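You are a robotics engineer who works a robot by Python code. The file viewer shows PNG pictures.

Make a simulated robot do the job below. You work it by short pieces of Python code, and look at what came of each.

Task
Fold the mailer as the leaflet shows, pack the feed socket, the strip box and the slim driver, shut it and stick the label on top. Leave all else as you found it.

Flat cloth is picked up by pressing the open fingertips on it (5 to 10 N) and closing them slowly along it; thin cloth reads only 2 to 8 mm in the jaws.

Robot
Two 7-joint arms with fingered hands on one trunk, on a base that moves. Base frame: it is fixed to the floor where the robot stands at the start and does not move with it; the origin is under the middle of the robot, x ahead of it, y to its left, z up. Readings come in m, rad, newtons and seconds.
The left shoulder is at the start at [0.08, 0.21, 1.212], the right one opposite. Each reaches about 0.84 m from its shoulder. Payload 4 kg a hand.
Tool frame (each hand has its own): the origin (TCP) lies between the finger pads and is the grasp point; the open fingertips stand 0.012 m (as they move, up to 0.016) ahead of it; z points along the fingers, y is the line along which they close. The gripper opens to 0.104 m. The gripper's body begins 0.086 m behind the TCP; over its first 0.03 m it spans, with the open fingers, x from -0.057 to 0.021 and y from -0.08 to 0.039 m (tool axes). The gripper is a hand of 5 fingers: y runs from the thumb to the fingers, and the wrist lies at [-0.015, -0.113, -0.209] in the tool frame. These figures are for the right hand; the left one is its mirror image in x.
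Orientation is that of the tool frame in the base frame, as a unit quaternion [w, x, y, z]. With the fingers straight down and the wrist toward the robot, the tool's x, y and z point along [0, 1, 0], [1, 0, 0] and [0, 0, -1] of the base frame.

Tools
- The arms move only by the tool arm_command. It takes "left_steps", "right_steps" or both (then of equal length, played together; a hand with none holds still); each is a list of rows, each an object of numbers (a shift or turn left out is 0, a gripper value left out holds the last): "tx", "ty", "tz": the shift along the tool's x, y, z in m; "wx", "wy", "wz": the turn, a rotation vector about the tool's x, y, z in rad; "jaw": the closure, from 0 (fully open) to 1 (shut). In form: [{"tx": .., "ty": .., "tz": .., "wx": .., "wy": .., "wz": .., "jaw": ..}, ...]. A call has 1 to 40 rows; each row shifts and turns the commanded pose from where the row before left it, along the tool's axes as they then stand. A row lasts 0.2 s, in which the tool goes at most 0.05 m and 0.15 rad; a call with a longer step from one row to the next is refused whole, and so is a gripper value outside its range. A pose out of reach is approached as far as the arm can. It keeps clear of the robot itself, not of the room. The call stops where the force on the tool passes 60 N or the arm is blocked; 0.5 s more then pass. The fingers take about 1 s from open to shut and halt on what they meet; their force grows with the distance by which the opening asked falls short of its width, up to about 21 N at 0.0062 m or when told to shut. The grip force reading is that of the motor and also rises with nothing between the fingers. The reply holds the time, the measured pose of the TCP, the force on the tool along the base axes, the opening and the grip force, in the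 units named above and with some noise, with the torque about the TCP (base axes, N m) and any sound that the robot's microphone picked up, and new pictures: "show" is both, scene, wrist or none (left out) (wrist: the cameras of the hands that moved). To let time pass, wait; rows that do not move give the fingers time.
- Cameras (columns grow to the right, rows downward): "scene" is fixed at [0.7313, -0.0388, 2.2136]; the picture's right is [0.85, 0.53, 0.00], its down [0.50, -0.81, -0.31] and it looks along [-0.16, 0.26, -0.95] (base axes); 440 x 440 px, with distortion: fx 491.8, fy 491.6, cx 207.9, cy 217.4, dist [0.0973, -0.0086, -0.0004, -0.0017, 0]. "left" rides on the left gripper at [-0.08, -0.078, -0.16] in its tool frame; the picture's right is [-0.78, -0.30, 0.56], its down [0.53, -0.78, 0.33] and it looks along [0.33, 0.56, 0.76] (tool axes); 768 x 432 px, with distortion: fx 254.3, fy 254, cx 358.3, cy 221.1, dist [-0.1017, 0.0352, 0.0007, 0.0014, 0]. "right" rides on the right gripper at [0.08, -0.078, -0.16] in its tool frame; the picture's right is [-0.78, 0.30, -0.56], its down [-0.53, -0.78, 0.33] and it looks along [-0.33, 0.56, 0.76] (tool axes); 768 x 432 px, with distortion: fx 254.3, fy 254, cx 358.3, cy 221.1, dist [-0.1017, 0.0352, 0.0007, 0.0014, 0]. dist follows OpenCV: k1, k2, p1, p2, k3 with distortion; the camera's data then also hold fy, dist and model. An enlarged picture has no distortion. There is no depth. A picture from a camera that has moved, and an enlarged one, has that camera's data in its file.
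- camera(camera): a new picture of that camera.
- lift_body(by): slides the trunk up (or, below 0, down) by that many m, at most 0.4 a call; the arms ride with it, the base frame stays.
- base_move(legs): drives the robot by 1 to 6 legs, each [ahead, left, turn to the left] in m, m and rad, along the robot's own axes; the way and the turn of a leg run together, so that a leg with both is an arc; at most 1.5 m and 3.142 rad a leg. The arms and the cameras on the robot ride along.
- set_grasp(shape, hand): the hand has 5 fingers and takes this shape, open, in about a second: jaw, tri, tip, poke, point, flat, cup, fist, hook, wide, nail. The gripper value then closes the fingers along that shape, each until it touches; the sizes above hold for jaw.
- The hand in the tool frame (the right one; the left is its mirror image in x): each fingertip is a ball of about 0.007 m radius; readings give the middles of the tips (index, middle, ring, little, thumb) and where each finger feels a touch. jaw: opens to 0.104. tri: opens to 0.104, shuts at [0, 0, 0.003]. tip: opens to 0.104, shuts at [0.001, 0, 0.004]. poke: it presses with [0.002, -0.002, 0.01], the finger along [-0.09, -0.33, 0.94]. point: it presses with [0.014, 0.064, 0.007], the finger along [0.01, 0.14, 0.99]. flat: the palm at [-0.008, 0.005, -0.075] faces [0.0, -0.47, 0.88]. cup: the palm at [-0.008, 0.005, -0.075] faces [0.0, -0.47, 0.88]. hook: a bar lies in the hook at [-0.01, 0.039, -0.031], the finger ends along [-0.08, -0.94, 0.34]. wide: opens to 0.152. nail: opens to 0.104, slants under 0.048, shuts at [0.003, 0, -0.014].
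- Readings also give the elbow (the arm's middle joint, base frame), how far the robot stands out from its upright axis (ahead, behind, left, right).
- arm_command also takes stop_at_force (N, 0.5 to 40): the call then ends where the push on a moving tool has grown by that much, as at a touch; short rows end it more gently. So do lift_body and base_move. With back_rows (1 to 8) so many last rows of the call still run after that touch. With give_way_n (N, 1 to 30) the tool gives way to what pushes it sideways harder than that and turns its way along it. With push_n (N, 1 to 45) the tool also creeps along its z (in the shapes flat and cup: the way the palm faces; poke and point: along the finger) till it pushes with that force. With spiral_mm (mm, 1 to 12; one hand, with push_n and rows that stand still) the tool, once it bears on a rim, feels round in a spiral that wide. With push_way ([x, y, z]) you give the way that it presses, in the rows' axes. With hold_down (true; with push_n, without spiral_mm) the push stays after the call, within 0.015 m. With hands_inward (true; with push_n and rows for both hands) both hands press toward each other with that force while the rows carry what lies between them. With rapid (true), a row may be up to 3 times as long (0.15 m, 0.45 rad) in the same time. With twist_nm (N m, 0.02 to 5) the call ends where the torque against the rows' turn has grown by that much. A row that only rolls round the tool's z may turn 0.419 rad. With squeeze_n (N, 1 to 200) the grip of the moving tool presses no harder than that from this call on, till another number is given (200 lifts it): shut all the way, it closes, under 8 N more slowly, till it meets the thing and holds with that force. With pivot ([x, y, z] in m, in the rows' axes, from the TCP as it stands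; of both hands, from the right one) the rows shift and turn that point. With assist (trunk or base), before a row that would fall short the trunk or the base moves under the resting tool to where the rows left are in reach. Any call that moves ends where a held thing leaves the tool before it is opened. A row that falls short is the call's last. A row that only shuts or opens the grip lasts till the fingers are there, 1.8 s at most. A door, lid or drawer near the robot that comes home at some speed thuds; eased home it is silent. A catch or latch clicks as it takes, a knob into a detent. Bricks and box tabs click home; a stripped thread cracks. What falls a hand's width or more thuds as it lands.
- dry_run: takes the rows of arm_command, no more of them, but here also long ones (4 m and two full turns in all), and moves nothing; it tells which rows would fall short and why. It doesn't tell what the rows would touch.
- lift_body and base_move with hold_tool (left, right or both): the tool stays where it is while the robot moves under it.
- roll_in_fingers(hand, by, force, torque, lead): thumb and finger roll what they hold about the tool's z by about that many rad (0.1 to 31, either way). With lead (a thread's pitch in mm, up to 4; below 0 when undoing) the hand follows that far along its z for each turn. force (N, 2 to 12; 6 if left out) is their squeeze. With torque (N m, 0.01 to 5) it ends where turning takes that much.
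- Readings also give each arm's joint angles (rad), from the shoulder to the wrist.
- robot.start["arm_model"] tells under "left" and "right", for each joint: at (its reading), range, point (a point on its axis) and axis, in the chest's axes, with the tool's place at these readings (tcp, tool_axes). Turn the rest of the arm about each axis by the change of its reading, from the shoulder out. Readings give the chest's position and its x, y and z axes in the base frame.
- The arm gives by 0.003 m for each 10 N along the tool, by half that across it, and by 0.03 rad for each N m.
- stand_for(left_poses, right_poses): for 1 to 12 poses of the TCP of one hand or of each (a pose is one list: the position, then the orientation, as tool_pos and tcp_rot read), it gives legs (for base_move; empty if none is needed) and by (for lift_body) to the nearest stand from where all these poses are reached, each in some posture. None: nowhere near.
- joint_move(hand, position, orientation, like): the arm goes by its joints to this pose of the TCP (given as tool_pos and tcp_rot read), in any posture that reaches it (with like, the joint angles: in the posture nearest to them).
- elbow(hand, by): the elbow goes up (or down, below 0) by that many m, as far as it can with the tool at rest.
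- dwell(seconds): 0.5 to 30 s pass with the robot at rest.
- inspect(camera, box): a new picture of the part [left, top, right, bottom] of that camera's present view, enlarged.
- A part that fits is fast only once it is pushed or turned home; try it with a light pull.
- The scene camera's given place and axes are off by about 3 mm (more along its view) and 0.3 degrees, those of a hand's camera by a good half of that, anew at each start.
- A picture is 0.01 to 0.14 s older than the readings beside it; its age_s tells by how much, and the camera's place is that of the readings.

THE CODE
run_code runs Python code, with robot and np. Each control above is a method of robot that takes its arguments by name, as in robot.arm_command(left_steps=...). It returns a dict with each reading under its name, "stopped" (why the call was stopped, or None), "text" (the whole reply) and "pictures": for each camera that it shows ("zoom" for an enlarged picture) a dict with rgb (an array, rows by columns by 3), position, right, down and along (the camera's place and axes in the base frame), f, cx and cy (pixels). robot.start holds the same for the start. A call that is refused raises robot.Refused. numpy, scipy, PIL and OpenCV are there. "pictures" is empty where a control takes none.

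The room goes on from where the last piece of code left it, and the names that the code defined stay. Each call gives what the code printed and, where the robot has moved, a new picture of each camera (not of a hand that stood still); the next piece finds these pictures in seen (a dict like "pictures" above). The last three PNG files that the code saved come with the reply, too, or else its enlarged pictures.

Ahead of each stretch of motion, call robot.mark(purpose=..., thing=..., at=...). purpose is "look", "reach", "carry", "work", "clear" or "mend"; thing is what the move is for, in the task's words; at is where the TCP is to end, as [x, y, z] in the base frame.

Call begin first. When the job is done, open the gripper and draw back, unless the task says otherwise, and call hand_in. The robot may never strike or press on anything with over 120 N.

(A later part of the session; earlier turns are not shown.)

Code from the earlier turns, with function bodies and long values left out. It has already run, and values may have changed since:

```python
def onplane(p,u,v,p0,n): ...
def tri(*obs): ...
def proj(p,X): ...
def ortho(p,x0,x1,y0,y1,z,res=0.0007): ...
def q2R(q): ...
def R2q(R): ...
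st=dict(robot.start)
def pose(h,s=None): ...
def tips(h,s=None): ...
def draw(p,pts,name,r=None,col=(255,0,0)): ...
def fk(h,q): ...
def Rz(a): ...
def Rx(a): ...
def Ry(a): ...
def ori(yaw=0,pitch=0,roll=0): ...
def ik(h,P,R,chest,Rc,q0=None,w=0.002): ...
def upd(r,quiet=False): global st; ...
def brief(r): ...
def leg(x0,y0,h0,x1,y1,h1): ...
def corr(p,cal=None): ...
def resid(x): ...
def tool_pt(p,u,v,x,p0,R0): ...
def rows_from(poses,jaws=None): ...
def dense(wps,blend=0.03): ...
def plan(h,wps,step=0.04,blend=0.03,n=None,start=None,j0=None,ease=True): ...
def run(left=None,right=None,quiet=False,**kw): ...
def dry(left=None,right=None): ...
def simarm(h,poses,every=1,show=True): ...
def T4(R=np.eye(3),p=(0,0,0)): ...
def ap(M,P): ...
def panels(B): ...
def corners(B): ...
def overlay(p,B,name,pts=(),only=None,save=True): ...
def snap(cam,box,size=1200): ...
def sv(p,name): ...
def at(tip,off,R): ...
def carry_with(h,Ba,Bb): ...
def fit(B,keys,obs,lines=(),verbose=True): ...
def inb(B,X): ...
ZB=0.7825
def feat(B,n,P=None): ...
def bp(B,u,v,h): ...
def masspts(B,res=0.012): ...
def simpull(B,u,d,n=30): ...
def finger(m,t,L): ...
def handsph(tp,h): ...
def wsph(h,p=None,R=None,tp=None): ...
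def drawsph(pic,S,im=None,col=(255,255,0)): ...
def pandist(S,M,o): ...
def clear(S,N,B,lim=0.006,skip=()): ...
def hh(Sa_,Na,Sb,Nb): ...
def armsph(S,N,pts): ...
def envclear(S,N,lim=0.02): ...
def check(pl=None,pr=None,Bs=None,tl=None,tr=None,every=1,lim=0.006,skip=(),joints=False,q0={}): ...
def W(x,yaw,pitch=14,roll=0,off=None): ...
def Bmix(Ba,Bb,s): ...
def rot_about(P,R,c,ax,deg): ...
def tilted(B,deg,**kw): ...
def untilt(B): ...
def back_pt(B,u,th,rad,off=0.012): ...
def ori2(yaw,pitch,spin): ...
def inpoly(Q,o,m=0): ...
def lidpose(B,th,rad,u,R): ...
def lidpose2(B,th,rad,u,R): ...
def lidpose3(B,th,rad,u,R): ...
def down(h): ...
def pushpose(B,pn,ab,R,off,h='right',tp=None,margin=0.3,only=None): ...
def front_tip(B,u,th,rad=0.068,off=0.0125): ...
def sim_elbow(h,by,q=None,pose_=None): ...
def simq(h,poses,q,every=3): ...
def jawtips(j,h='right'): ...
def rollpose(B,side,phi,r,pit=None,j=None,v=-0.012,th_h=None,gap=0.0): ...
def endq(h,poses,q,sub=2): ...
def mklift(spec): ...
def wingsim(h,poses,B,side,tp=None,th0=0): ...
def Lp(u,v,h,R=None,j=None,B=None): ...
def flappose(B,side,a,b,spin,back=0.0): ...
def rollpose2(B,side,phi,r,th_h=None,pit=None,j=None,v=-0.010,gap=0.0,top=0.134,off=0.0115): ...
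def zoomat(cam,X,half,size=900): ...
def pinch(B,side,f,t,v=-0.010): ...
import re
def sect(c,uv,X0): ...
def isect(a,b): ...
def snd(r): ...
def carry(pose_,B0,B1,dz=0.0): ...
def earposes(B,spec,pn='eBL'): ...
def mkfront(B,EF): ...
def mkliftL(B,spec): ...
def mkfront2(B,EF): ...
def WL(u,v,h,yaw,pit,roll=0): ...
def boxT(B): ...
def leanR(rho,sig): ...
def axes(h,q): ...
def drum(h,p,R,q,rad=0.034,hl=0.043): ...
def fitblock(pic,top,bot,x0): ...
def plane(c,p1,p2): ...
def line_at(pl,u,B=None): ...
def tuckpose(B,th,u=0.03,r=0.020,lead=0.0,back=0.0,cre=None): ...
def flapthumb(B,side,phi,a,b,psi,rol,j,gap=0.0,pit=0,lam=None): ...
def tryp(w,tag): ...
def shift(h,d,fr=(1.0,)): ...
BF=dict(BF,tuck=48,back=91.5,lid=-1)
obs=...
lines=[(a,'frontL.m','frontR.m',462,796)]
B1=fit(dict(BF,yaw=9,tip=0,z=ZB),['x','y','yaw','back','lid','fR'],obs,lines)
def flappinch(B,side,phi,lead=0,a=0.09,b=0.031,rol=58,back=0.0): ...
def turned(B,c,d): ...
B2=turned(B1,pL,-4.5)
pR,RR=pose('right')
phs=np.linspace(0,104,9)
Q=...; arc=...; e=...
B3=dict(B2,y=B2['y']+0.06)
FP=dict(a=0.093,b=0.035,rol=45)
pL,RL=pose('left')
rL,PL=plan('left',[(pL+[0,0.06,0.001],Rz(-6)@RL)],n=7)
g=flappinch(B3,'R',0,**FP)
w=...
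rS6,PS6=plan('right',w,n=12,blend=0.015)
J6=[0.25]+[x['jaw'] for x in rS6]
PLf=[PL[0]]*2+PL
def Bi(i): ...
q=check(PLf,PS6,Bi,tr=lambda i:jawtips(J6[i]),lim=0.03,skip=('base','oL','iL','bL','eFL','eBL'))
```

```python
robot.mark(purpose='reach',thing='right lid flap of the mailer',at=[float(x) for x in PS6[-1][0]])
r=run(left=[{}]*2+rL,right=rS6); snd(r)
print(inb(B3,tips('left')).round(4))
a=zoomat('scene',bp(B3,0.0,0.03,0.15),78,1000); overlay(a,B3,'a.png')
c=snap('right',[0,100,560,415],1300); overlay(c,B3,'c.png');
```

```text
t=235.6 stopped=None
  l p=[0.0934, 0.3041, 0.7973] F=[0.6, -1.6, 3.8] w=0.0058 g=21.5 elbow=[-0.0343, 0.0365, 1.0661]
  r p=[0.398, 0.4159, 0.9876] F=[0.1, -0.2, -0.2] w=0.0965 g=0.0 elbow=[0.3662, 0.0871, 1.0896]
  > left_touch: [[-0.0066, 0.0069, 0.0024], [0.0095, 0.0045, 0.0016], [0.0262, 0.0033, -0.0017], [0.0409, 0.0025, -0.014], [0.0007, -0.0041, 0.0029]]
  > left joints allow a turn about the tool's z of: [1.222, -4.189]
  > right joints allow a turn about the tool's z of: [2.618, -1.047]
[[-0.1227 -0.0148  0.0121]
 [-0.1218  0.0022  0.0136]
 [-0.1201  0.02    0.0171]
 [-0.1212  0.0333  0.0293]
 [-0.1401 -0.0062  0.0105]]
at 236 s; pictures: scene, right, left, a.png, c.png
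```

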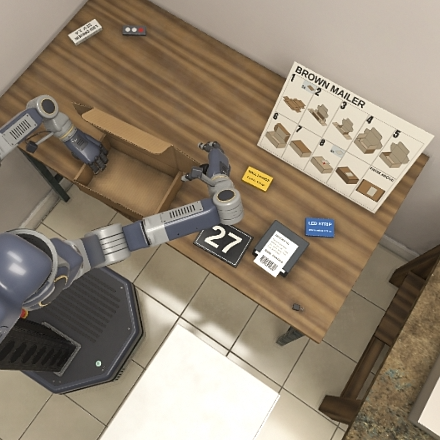

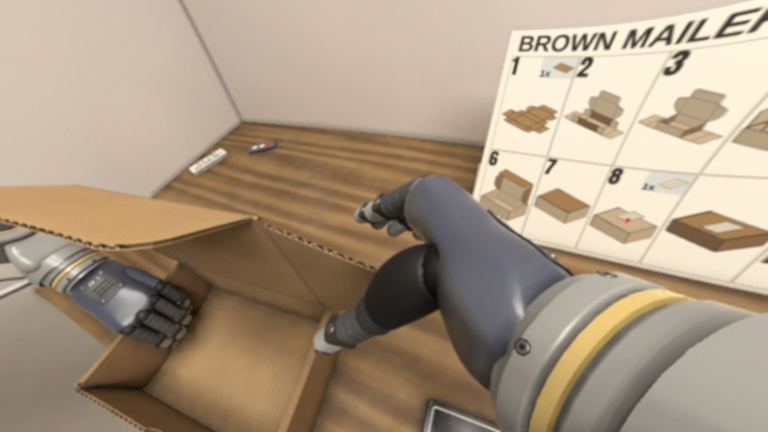

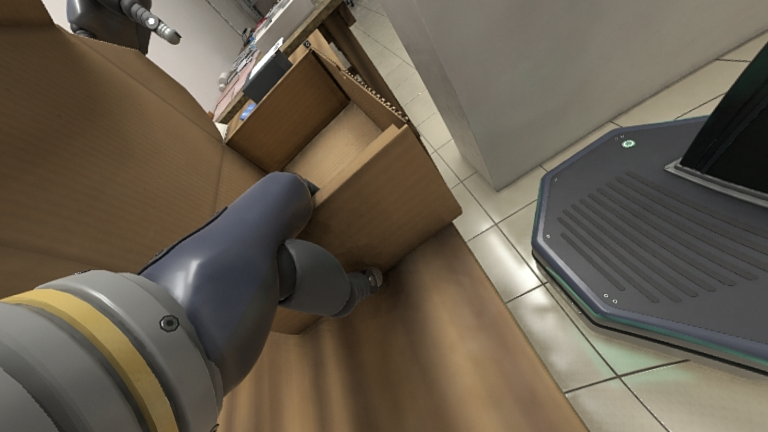

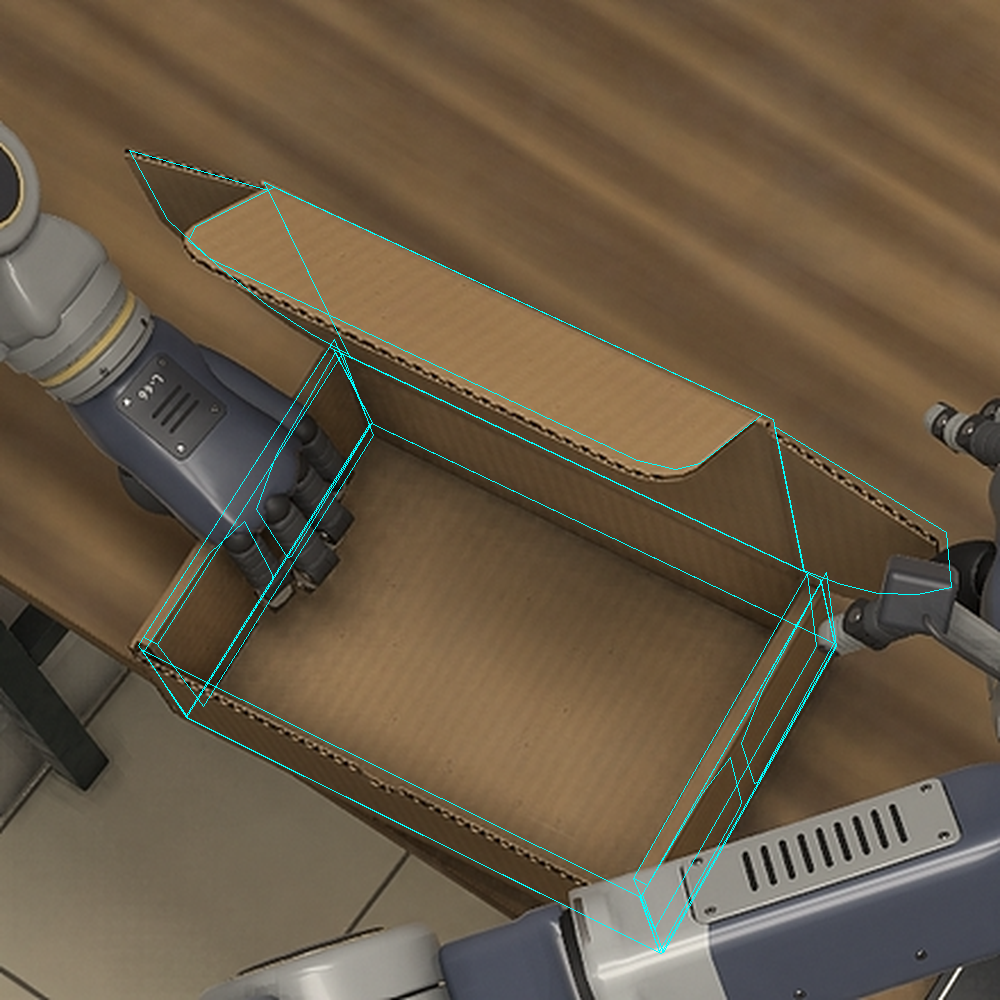

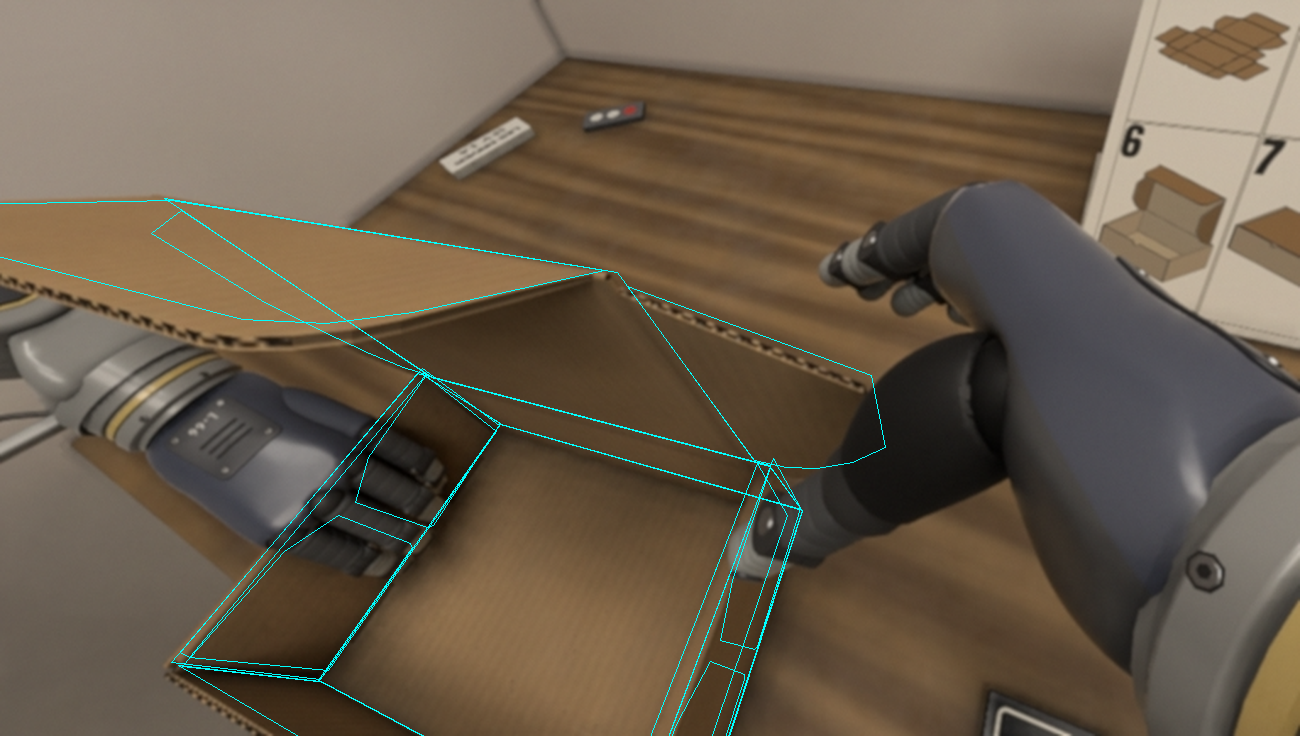

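```python
obs=[(a,'flapL.m',126,151),(a,'lidR.m',770,421),(a,'flapR.m',937,543),(a,'frontL.m',135,650),(a,'baseBL',372,427),(a,'baseBR.o',836,650),(c,'lidR.m',607,275),(c,'flapR.m',864,387),(c,'frontL.m',168,670),(c,'baseBR.o',803,512)]
lines=[(a,'frontL.m','frontR.m',580,882)]
BF=fit(B3,['x','y','yaw','back','lid','fR'],obs,lines); yb=BF['yaw']; BF['tuck']=50
Bt=dict(BF,back=91,lid=-2.5,fR=0)
g=flappinch(dict(BF,fR=0),'R',0,**FP)
rIn,PIn=plan('right',[(*g,0.8)],n=4)
phs=np.linspace(10,104,9)
arc=[flappinch(Bt,'R',max(p-8,0),lead=min(p,8),**FP) for p in phs]
rS7,PS7=plan('right',arc,step=0.044,blend=0.002,start=PIn[-1]); print(len(rS7))
Q,e=endq('right',PIn+PS7,np.array(st['right_joint angles'])); print(Q[::4].round(2),Q[-1].round(2),e)
check(None,PS7[-3:],dict(Bt,fR=96),tr=jawtips(0.97),lim=0.03,skip=('base','oL','iL','bL','eFL','eBL','fR'),q0={'right':Q[-3]})
t=dry(right=rIn+[{'jaw':1.0}]+rS7)
```

```text
{'x': 0.2238, 'y': 0.3198, 'yaw': 4.6254, 'back': 94.7285, 'lid': -3.3472, 'fR': 2.0052} res mm [ 0.4 -0.1 -0.3  0.2  0.8 -0.3  0.3  1.6 -0.9 -1.1 -2.4 -0.3  1.7  0.5 -0.1  0.8  1.6  0.1 -2.3  1.7 -2.4]
17
[[ 0.08  0.54  0.68  1.18  0.66 -1.54 -0.5 ]
 [ 0.02  0.49  0.68  1.17  0.69 -1.47 -0.5 ]
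 [-0.2   0.27  0.73  1.45  0.64 -1.16 -0.09]
 [-0.49 -0.03  0.58  1.71  0.08 -0.74  0.95]
 [-0.63 -0.01  0.34  1.69 -0.75 -1.07  2.  ]
 [-0.72  0.23  0.29  1.45 -1.01 -1.5   2.4 ]] [-0.73  0.25  0.29  1.42 -1.02 -1.52  2.42] 1.8553233163081053e-05
0 forearm-wrist 172  | L: fL/link(in)29 fL/palm(in)28 TABLE/thumbtip 6  | R: lid/idxtip(in)24 lid/thumbtip(in)24  
1 forearm-wrist 160  | R: lid/idxtip(in)24 lid/thumbtip(in)23  
2 forearm-wrist 155  | R: lid/idxtip(in)24 lid/thumbtip(in)23 tuck/cam(out)30  
every row is in reach
at 236 s; pictures: scene
```

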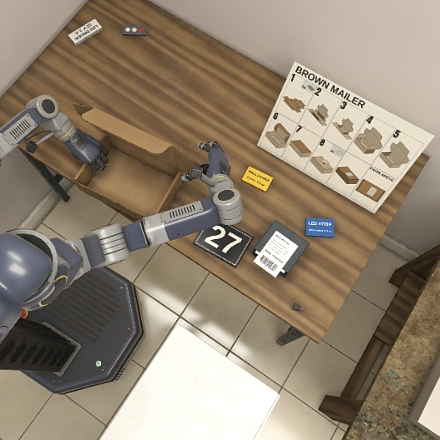

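```python
robot.mark(purpose='work',thing='right lid flap of the mailer (fold forward)',at=[float(x) for x in PS7[-1][0]])
r=run(right=rIn+[{'jaw':1.0}]+rS7); snd(r)
print(st['right_joint angles'])
a=zoomat('scene',bp(B3,0.0,0.03,0.15),78,1000); overlay(a,dict(Bt,fR=96),'a.png')
c=snap('right',[100,60,660,375],1300); overlay(c,dict(Bt,fR=96),'c.png');
```

```text
t=242.0 stopped=None
  l p=[0.094, 0.3043, 0.7978] F=[1.1, -0.1, 3.3] w=0.0066 g=21.6 elbow=[-0.0331, 0.0377, 1.0664]
  r p=[0.3381, 0.3847, 0.9638] F=[-2.6, -0.8, 1.1] w=0.0 g=21.2 elbow=[0.3248, -0.0219, 1.0563]
  > left_touch: [[-0.0068, 0.0076, 0.0038], [0.0098, 0.0054, 0.002], [0.027, 0.0038, -0.0009], [0.042, 0.0025, -0.0126], [0.0012, -0.0028, 0.0036]]
  > right_touch: [[0.0047, -0.0011, 0.0028], [-0.0107, -0.0014, 0.0037], [-0.0275, -0.0023, 0.0001], [-0.0427, -0.0031, -0.0118], [-0.0003, -0.0051, 0.0023]]
  > right joints allow a turn about the tool's z of: [3.491, -2.793]
[-0.787, 0.246, 0.367, 1.438, -1.031, -1.504, 2.405]
at 242 s; pictures: scene, right, a.png, c.png
```

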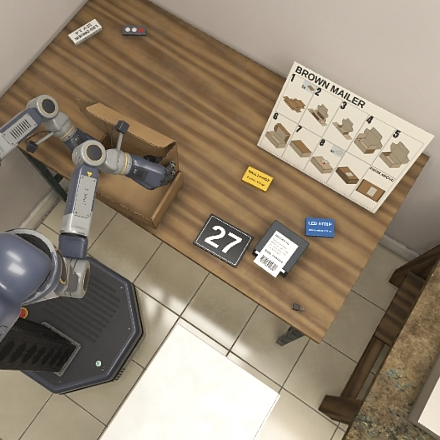

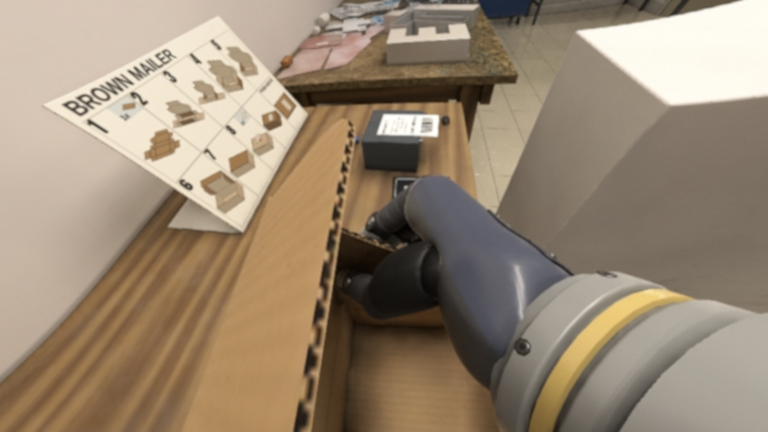

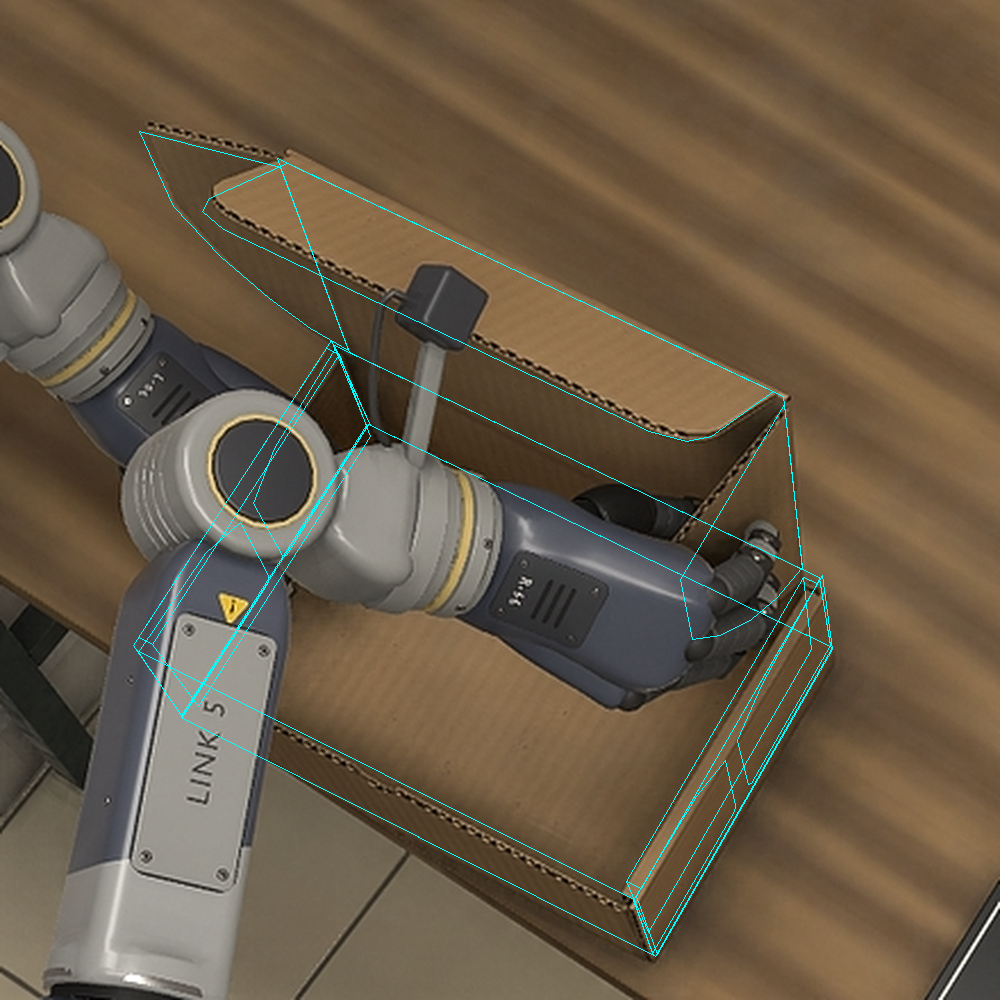

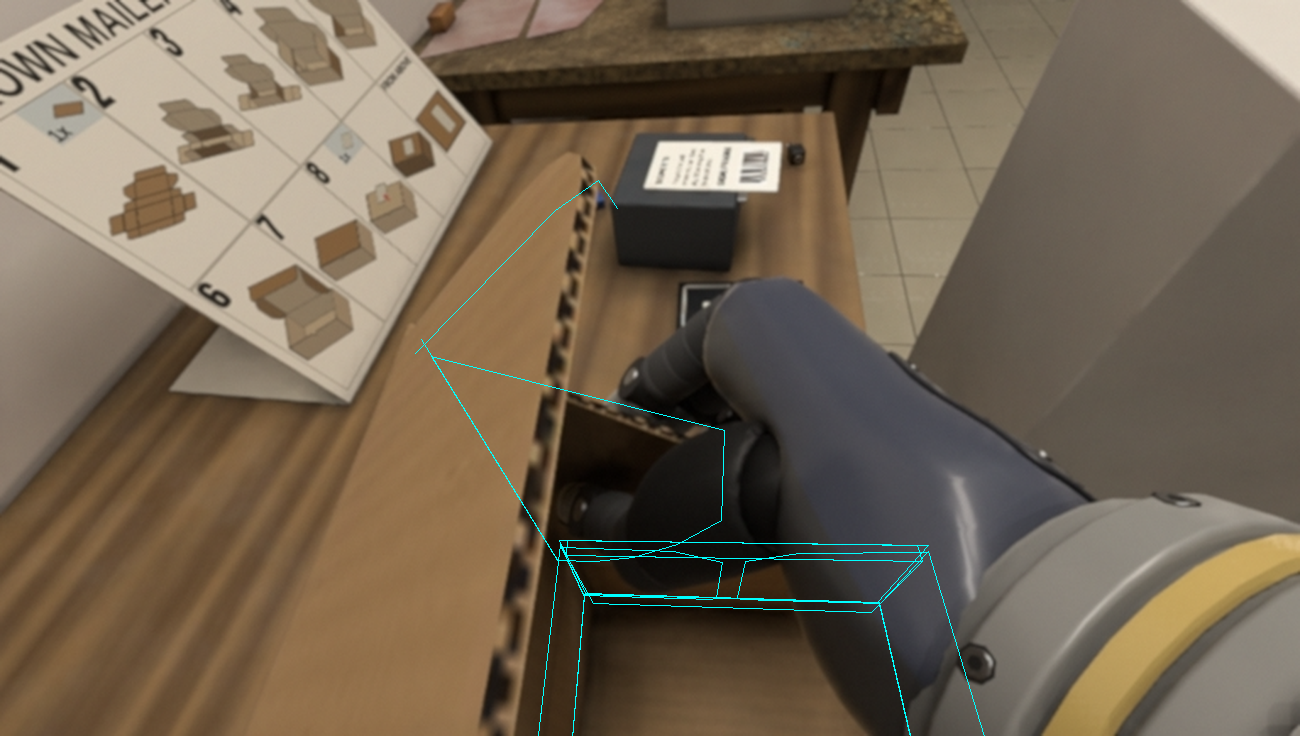

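```python
x0,y0,h0=st['robot x, y, heading']; lg=leg(x0,y0,h0,0.165,0.058,h0); print(lg)
pL0=pose('left')[0]
robot.mark(purpose='carry',thing='mailer (slide it fully onto the table)',at=[float(x) for x in pL0+[0.006,0.193,0]])
r=upd(robot.base_move(legs=[lg])); snd(r); print(st['robot x, y, heading'],st['chest position'],st['stands out'])
dL=pose('left')[0]-pL0; Bt=dict(Bt,x=Bt['x']+dL[0],y=Bt['y']+dL[1],fR=100)
a=zoomat('scene',bp(Bt,0.0,0.03,0.15),78,1000); overlay(a,Bt,'a.png');
```

```text
[0.19312401507202026, -0.007864146645510061, 0.0]
t=244.0 stopped=None
  l p=[0.1009, 0.4951, 0.7961] F=[0.9, -1.0, 5.7] w=0.0062 g=20.8 elbow=[-0.0251, 0.2287, 1.0691]
  r p=[0.3456, 0.5777, 0.9645] F=[-0.9, -1.1, 2.7] w=0.0 g=21.2 elbow=[0.3296, 0.1728, 1.0562]
  > left_touch: [[-0.0076, 0.0068, 0.0039], [0.01, 0.0049, 0.0018], [0.027, 0.0045, -0.0006], [0.0423, 0.0042, -0.013], [0.0013, -0.004, 0.0032]]
  > right_touch: [[0.0049, -0.0014, 0.0044], [-0.0099, -0.0013, 0.0037], [-0.0267, -0.0024, -0.0006], [-0.0423, -0.0033, -0.0124], [-0.0004, -0.0039, 0.0017]]
[0.1684, 0.0539, 1.577] [0.1661, 0.057, 1.3525] [0.537, 0.27, 0.285, 0.301]
at 244 s; pictures: scene, right, left, a.png
```

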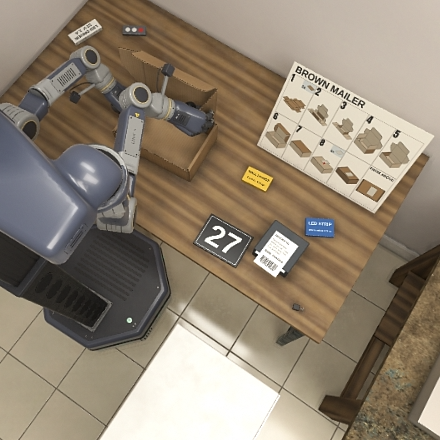

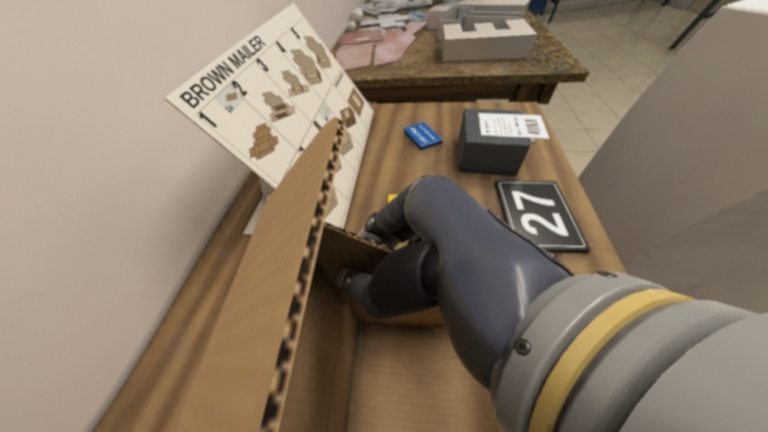

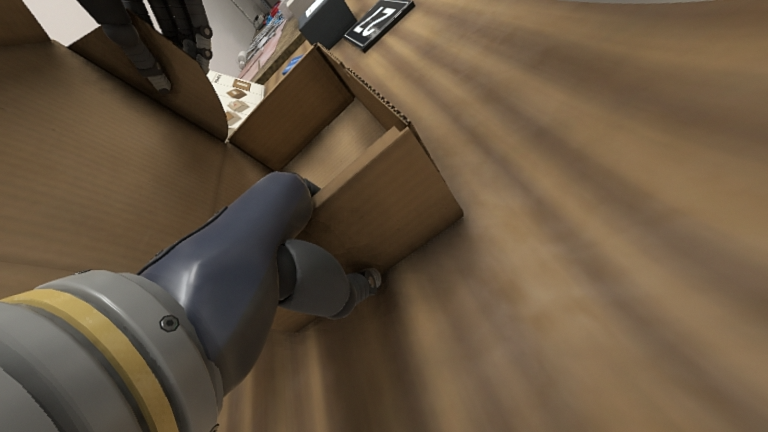

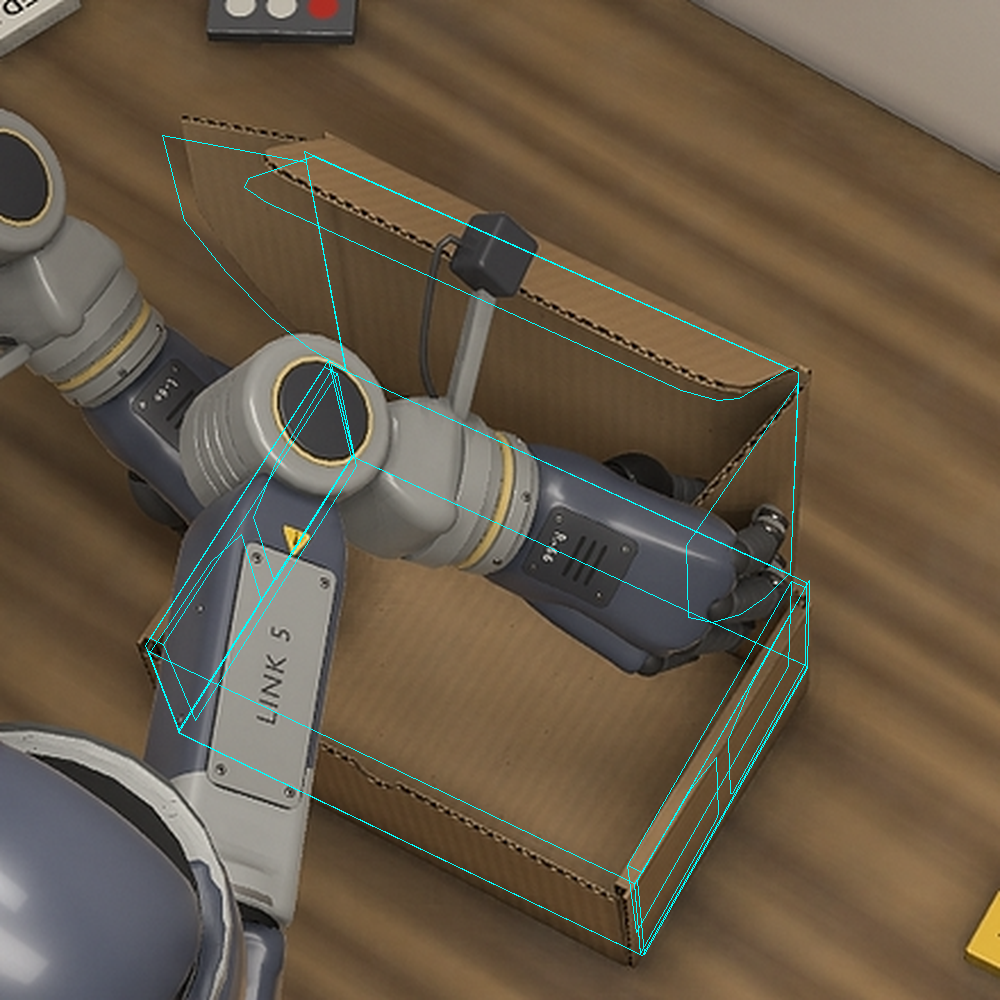

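```python
obs=[(a,'flapL.m',183,118),(a,'lidL.m',327,135),(a,'lidR.m',809,371),(a,'frontL.m',139,642),(a,'frontR.m',626,896),(a,'baseFR.o',634,966),(a,'baseBR.o',808,680)]
BF=fit(Bt,['x','y','yaw','back','lid'],obs); yb=BF['yaw']; overlay(a,BF,'a.png')
print(inb(BF,tips('left')).round(4)); 
pR,RR=pose('right'); M=panels(BF)['fR'][0]; print('R tcp in flap',ap(np.linalg.inv(M),pR).round(4))
Bt=dict(BF,back=91,lid=-2.5,fR=0,fL=0)
un=[flappinch(Bt,'R',p,lead=l,**FP) for p,l in[(92,4),(76,0),(58,0),(40,-2)]]
rU,PU=plan('right',un,n=13,blend=0.002)
pL,RL=pose('left'); g=flappinch(Bt,'L',0,**FP)
w=[(pL+[0,0,0.012],RL,0.72),(bp(BF,-0.136,-0.02,0.115),ori(yb-84,8),0.62),(bp(BF,-0.20,-0.005,0.22),ori(yb-40,4,-24),0.35),(flappinch(Bt,'L',0,back=0.105,**FP)[0]+[0,-0.012,0],g[1],0.1),(flappinch(Bt,'L',0,back=0.04,**FP)[0],g[1],0.15)]
rV,PV=plan('left',w,step=0.044,blend=0.025); JV=[1]+[x['jaw'] for x in rV]; print(len(rV),np.round(JV,2))
PUf=[PU[0]]*2+PU
q=check(PV,PUf,lambda i:dict(Bt,fR=np.interp(i,[2,15],[100,40])),tl=lambda i:jawtips(JV[min(i,len(JV)-1)],'left'),tr=jawtips(0.97),lim=0.015,joints=True,skip=('base','fR','eFL','eBL'))
QV,e=endq('left',PV,np.array(st['left_joint angles']),sub=3); print(QV[-1].round(2),e)
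phs=np.linspace(0,102,9)
arcL=[flappinch(Bt,'L',max(p-5,0),lead=min(p,5),**FP) for p in phs]
Q,e=endq('left',[PV[-1]]+arcL,QV[-1],sub=4); print(Q.round(2),e)
check(arcL[-3:],[PU[-1]],dict(Bt,fL=97,fR=40),tl=jawtips(0.97,'left'),tr=jawtips(0.97),lim=0.02,skip=('base','fR','fL'),q0={'left':Q[-3],'right':q['right']});
```

```text
{'x': 0.2316, 'y': 0.5095, 'yaw': 2.7213, 'back': 91.2956, 'lid': -5.5119} res mm [ 0.9  0.2 -0.5  0.5  0.9 -0.1  3.6  2.2 -1.4 -1.2 -0.9 -0.8 -0.4  0. ]
[[-0.1206 -0.0177  0.0109]
 [-0.1194  0.0012  0.0121]
 [-0.1194  0.0183  0.0159]
 [-0.1203  0.0344  0.0273]
 [-0.1392 -0.0073  0.0105]]
R tcp in flap [-0.093   0.0311 -0.0005]
18 [1.   0.72 0.68 0.63 0.58 0.54 0.5  0.46 0.42 0.38 0.34 0.29 0.25 0.21 0.16 0.12 0.12 0.14 0.15]
0 forearm-wrist 157  | L: oL/palm(in)-13 oL/idx(in)-2 oL/idxtip(in)0 oL/mid(in)6 oL/midtip(in)2 oL/ring(in)5 oL/ringtip(in)4 oL/lit(in)-2 oL/littip(in)6 oL/thenar(out)4 oL/thumb(out)-1 oL/thumbtip(out)-4 bL/palm(out)-17 bL/idx(in)-1 bL/mid(in)2 bL/ring(in)1 bL/lit(in)-4 bL/thenar(in)12 iL/palm(in)-14 iL/idx(in)-10 iL/idxtip(in)-8 iL/mid(out)-4 iL/midtip(out)-8 iL/ring(out)-5 iL/ringtip(out)-6 iL/lit(in)-10 iL/littip(out)-4 iL/thenar(in)14 iL/thumb(in)10 iL/thumbtip(in)7 TABLE/thumbtip 5 [-0.15  0.4   0.24  0.84  0.69 -1.41 -1.88] | R: lid/idxtip(in)15  [-0.78  0.26  0.37  1.43 -1.03 -1.5   2.4 ]
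1 forearm-wrist 155  | L: oL/palm(in)1 oL/idx(in)-0 oL/idxtip(in)14 oL/mid(in)7 oL/ring(in)7 oL/lit(in)1 oL/thenar(out)11 oL/thumb(out)11 oL/thumbtip(out)11 bL/palm(out)-2 bL/idx(out)-8 bL/mid(out)-1 bL/ring(out)-1 bL/lit(out)-5 bL/thenar(in)15 iL/palm(in)1 iL/idx(in)-5 iL/idxtip(out)4 iL/mid(out)-2 iL/midtip(out)5 iL/ring(out)-1 iL/ringtip(out)8 iL/lit(out)-3 iL/littip(out)8  [-0.16  0.38  0.24  0.92  0.7  -1.44 -1.83] | R: lid/idxtip(in)15  [-0.78  0.26  0.37  1.43 -1.03 -1.5   2.4 ]
2 palm-wrist 142  | L: oL/thumb(out)14 oL/thumbtip(out)15 bL/littip(in)11 iL/idxtip(out)5 iL/midtip(out)5 iL/ringtip(out)6 iL/lit(out)13 iL/littip(out)5  [-0.19  0.31  0.25  1.12  0.71 -1.48 -1.7 ] | R: lid/idxtip(in)15  [-0.78  0.26  0.37  1.43 -1.03 -1.5   2.4 ]
3 palm-wrist 112  | L: bL/idxtip(out)12 bL/midtip(out)11 bL/ringtip(out)13 iL/idxtip(out)12 iL/midtip(out)11 iL/ringtip(out)14  [-0.21  0.24  0.26  1.35  0.72 -1.52 -1.51] | R:   [-0.79  0.22  0.37  1.46 -1.01 -1.48  2.38]
4 palm-wrist 118  | L:   [-0.2   0.22  0.29  1.44  0.73 -1.55 -1.36] | R:   [-0.78  0.15  0.36  1.54 -0.97 -1.41  2.33]
5 palm-wrist 140  | L:   [-0.19  0.22  0.31  1.49  0.73 -1.58 -1.23] | R:   [-0.77  0.09  0.37  1.6  -0.92 -1.32  2.25]
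6 idx-wrist 163  | L:   [-0.18  0.23  0.34  1.53  0.73 -1.6  -1.1 ] | R:   [-0.75  0.03  0.39  1.66 -0.85 -1.22  2.16]
7 idx-wrist 189  | L:   [-0.16  0.23  0.37  1.57  0.73 -1.63 -0.98] | R:   [-0.73 -0.02  0.41  1.7  -0.77 -1.11  2.05]
8 idx-wrist 219  | L:   [-0.15  0.24  0.39  1.61  0.72 -1.66 -0.84] | R:   [-0.71 -0.07  0.45  1.73 -0.67 -1.    1.92]
9 idx-cam 247  | L:   [-0.14  0.25  0.41  1.65  0.7  -1.69 -0.71] | R:   [-0.69 -0.09  0.5   1.75 -0.54 -0.89  1.76]
10 idx-cam 271  | L:   [-0.13  0.27  0.44  1.67  0.7  -1.7  -0.6 ] | R:   [-0.67 -0.11  0.56  1.76 -0.37 -0.8   1.55]
11 idx-cam 295  | L: fL/mid(in)13 fL/midtip(in)13 fL/ring(in)8 fL/ringtip(in)8  [-0.12  0.29  0.47  1.65  0.7  -1.67 -0.51] | R:   [-0.66 -0.11  0.63  1.76 -0.16 -0.75  1.3 ]
12 idxtip-thumbtip 316  | L: fL/mid(in)11 fL/midtip(in)8 fL/ringtip(in)10  [-0.11  0.3   0.5   1.64  0.71 -1.63 -0.41] | R:   [-0.65 -0.09  0.71  1.74  0.07 -0.73  1.01]
13 elbow-elbow 312  | L: fL/idxtip(in)15 fL/midtip(out)10  [-0.11  0.32  0.52  1.62  0.71 -1.59 -0.32] | R:   [-0.62 -0.05  0.78  1.71  0.26 -0.75  0.75]
14 elbow-elbow 302  | L:   [-0.12  0.33  0.55  1.61  0.7  -1.54 -0.21] | R:   [-0.59 -0.02  0.81  1.69  0.38 -0.79  0.57]
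15 elbow-elbow 297  | L:   [-0.13  0.34  0.57  1.6   0.68 -1.5  -0.11] | R:   [-0.58 -0.    0.83  1.68  0.42 -0.82  0.5 ]
16 elbow-elbow 292  | L:   [-0.18  0.32  0.56  1.56  0.68 -1.38 -0.05] | R:   [-0.58 -0.    0.83  1.68  0.42 -0.82  0.5 ]
17 elbow-elbow 289  | L:   [-0.22  0.3   0.55  1.51  0.68 -1.29 -0.05] | R:   [-0.58 -0.    0.83  1.68  0.42 -0.82  0.5 ]
18 elbow-elbow 288  | L:   [-0.24  0.29  0.54  1.49  0.68 -1.25 -0.05] | R:   [-0.58 -0.    0.83  1.68  0.42 -0.82  0.5 ]
[-0.24  0.29  0.54  1.49  0.68 -1.25 -0.05] 3.897817830201998e-06
[[-0.31  0.25  0.52  1.43  0.69 -1.12 -0.04]
 [-0.43  0.11  0.49  1.57  0.54 -0.9   0.29]
 [-0.53  0.01  0.42  1.67  0.19 -0.75  0.8 ]
 [-0.61 -0.04  0.31  1.71 -0.29 -0.77  1.4 ]
 [-0.69 -0.01  0.21  1.69 -0.65 -0.96  1.86]
 [-0.76  0.07  0.15  1.61 -0.84 -1.21  2.15]
 [-0.82  0.2   0.12  1.48 -0.95 -1.44  2.36]
 [-0.87  0.35  0.13  1.29 -1.   -1.64  2.54]
 [-0.89  0.52  0.16  1.06 -1.02 -1.78  2.72]] 1.596299681740645e-05
0 wrist-cam 146  | L:    | R:   
1 wrist-cam 98  | L:   
2 wrist-cam 52  | L:
at 244 s; pictures: a.png
```

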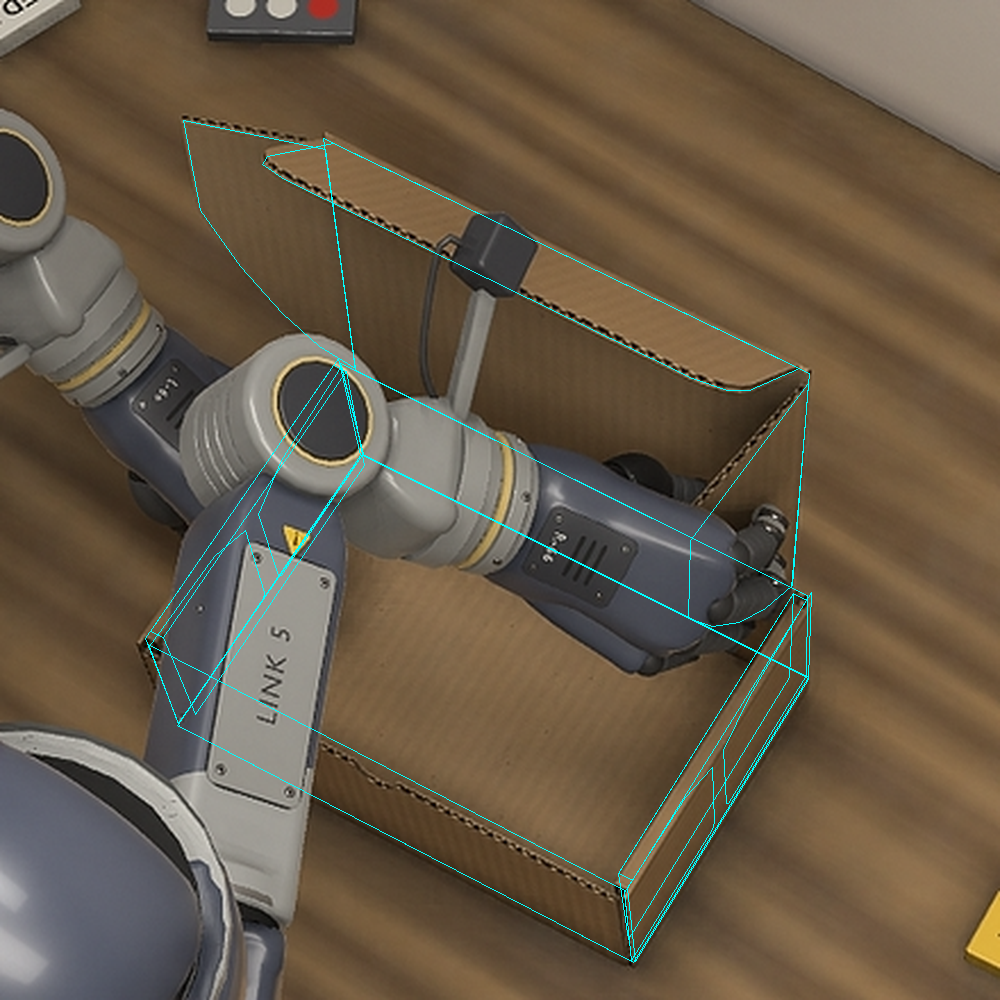

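```python
Bt=dict(BF,back=91,lid=-4.5,fR=0,fL=0)
un=[flappinch(Bt,'R',p,lead=l,**FP) for p,l in[(92,4),(76,1),(59,0)]]
rU,PU=plan('right',un,n=8,blend=0.002)
g=flappinch(Bt,'L',0,**FP)
w=[(bp(BF,-0.134,-0.018,0.115),ori(yb-88,8),0.64),(bp(BF,-0.212,-0.012,0.225),ori(yb-40,4,-24),0.35),(flappinch(Bt,'L',0,back=0.115,**FP)[0]+[0,-0.008,0],g[1],0.1),(flappinch(Bt,'L',0,back=0.04,**FP)[0],g[1],0.15)]
rV,PV=plan('left',w,step=0.046,blend=0.025,j0=0.7); JV=[0.7]+[x['jaw'] for x in rV]; print(len(rV))
q=check(PV,[PU[-1]],dict(Bt,fR=59),tl=lambda i:jawtips(JV[min(i,len(JV)-1)],'left'),tr=jawtips(0.97),lim=0.015,skip=('base','fR','eFL','eBL','oL','bL'))
rowsL=[{}]*5+[{'jaw':0.8},{'jaw':0.7}]+rV
t=dry(left=rowsL,right=rU)
```

```text
18
0 ring-thumbtip 237  | L: iL/palm(in)-14 iL/idx(in)-10 iL/idxtip(out)5 iL/mid(out)-4 iL/midtip(out)7 iL/ring(out)-5 iL/ringtip(out)9 iL/lit(in)-10 iL/littip(out)9 TABLE/thumbtip 3  | R:   
1 ring-thumbtip 230  | L: iL/palm(in)2 iL/idx(in)-4 iL/idxtip(out)5 iL/mid(out)-1 iL/midtip(out)7 iL/ring(out)-1 iL/ringtip(out)8 iL/lit(out)-3 iL/littip(out)8  
2 ring-thumbtip 218  | L: iL/idxtip(out)6 iL/midtip(out)6 iL/ringtip(out)7 iL/lit(out)15 iL/littip(out)6  
3 ring-thumbtip 211  | L:   
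4 mid-thumb 219  | L:   
5 mid-thumb 231  | L:   
6 idx-wrist 242  | L:   
7 idx-cam 251  | L:   
8 idx-cam 258  | L:   
9 idx-cam 267  | L:   
10 idx-cam 279  | L:   
11 idx-cam 291  | L:   
12 idxtip-cam 304  | L:   
13 elbow-forearm 305  | L:   
14 elbow-forearm 303  | L:   
15 elbow-forearm 300  | L:   
16 elbow-forearm 296  | L:   
17 elbow-forearm 295  | L:   
18 elbow-forearm 295  | L:   
every row is in reach
at 244 s; pictures: scene
```

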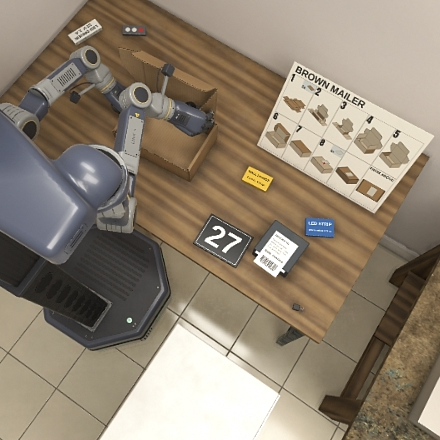

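```python
robot.mark(purpose='reach',thing='left lid flap of the mailer',at=[float(x) for x in PV[-1][0]])
r=run(left=rowsL,right=rU); snd(r)
print(inb(BF,pose('left')[0]).round(4),inb(BF,PV[-1][0]).round(4),st['left_joint angles'])
a=zoomat('scene',bp(Bt,0.0,0.03,0.15),78,1000); overlay(a,dict(Bt,fR=59),'a.png')
c=snap('left',[208,100,768,415],1300); overlay(c,dict(Bt,fR=59),'c.png');
```

```text
t=250.2 stopped=None
  l p=[0.0421, 0.5946, 0.9921] F=[0.6, -0.3, 0.3] w=0.0902 g=0.0 elbow=[-0.0194, 0.207, 1.0586]
  r p=[0.3695, 0.5791, 0.9642] F=[0.1, 0.1, -0.9] w=0.0 g=20.5 elbow=[0.3894, 0.0968, 1.0552]
  > right_touch: [[0.0074, 0.0009, 0.0038], [-0.0082, -0.0012, 0.0034], [-0.026, -0.0038, 0.0], -, [0.0001, -0.0028, 0.0019]]
  > left joints allow a turn about the tool's z of: [1.92, -2.793]
  > right joints allow a turn about the tool's z of: [3.665, -2.269]
[-0.1853  0.094   0.2096] [-0.1853  0.0958  0.208 ] [-0.213, 0.311, 0.508, 1.489, 0.654, -1.29, -0.012]
at 250 s; pictures: scene, right, left, a.png, c.png
```

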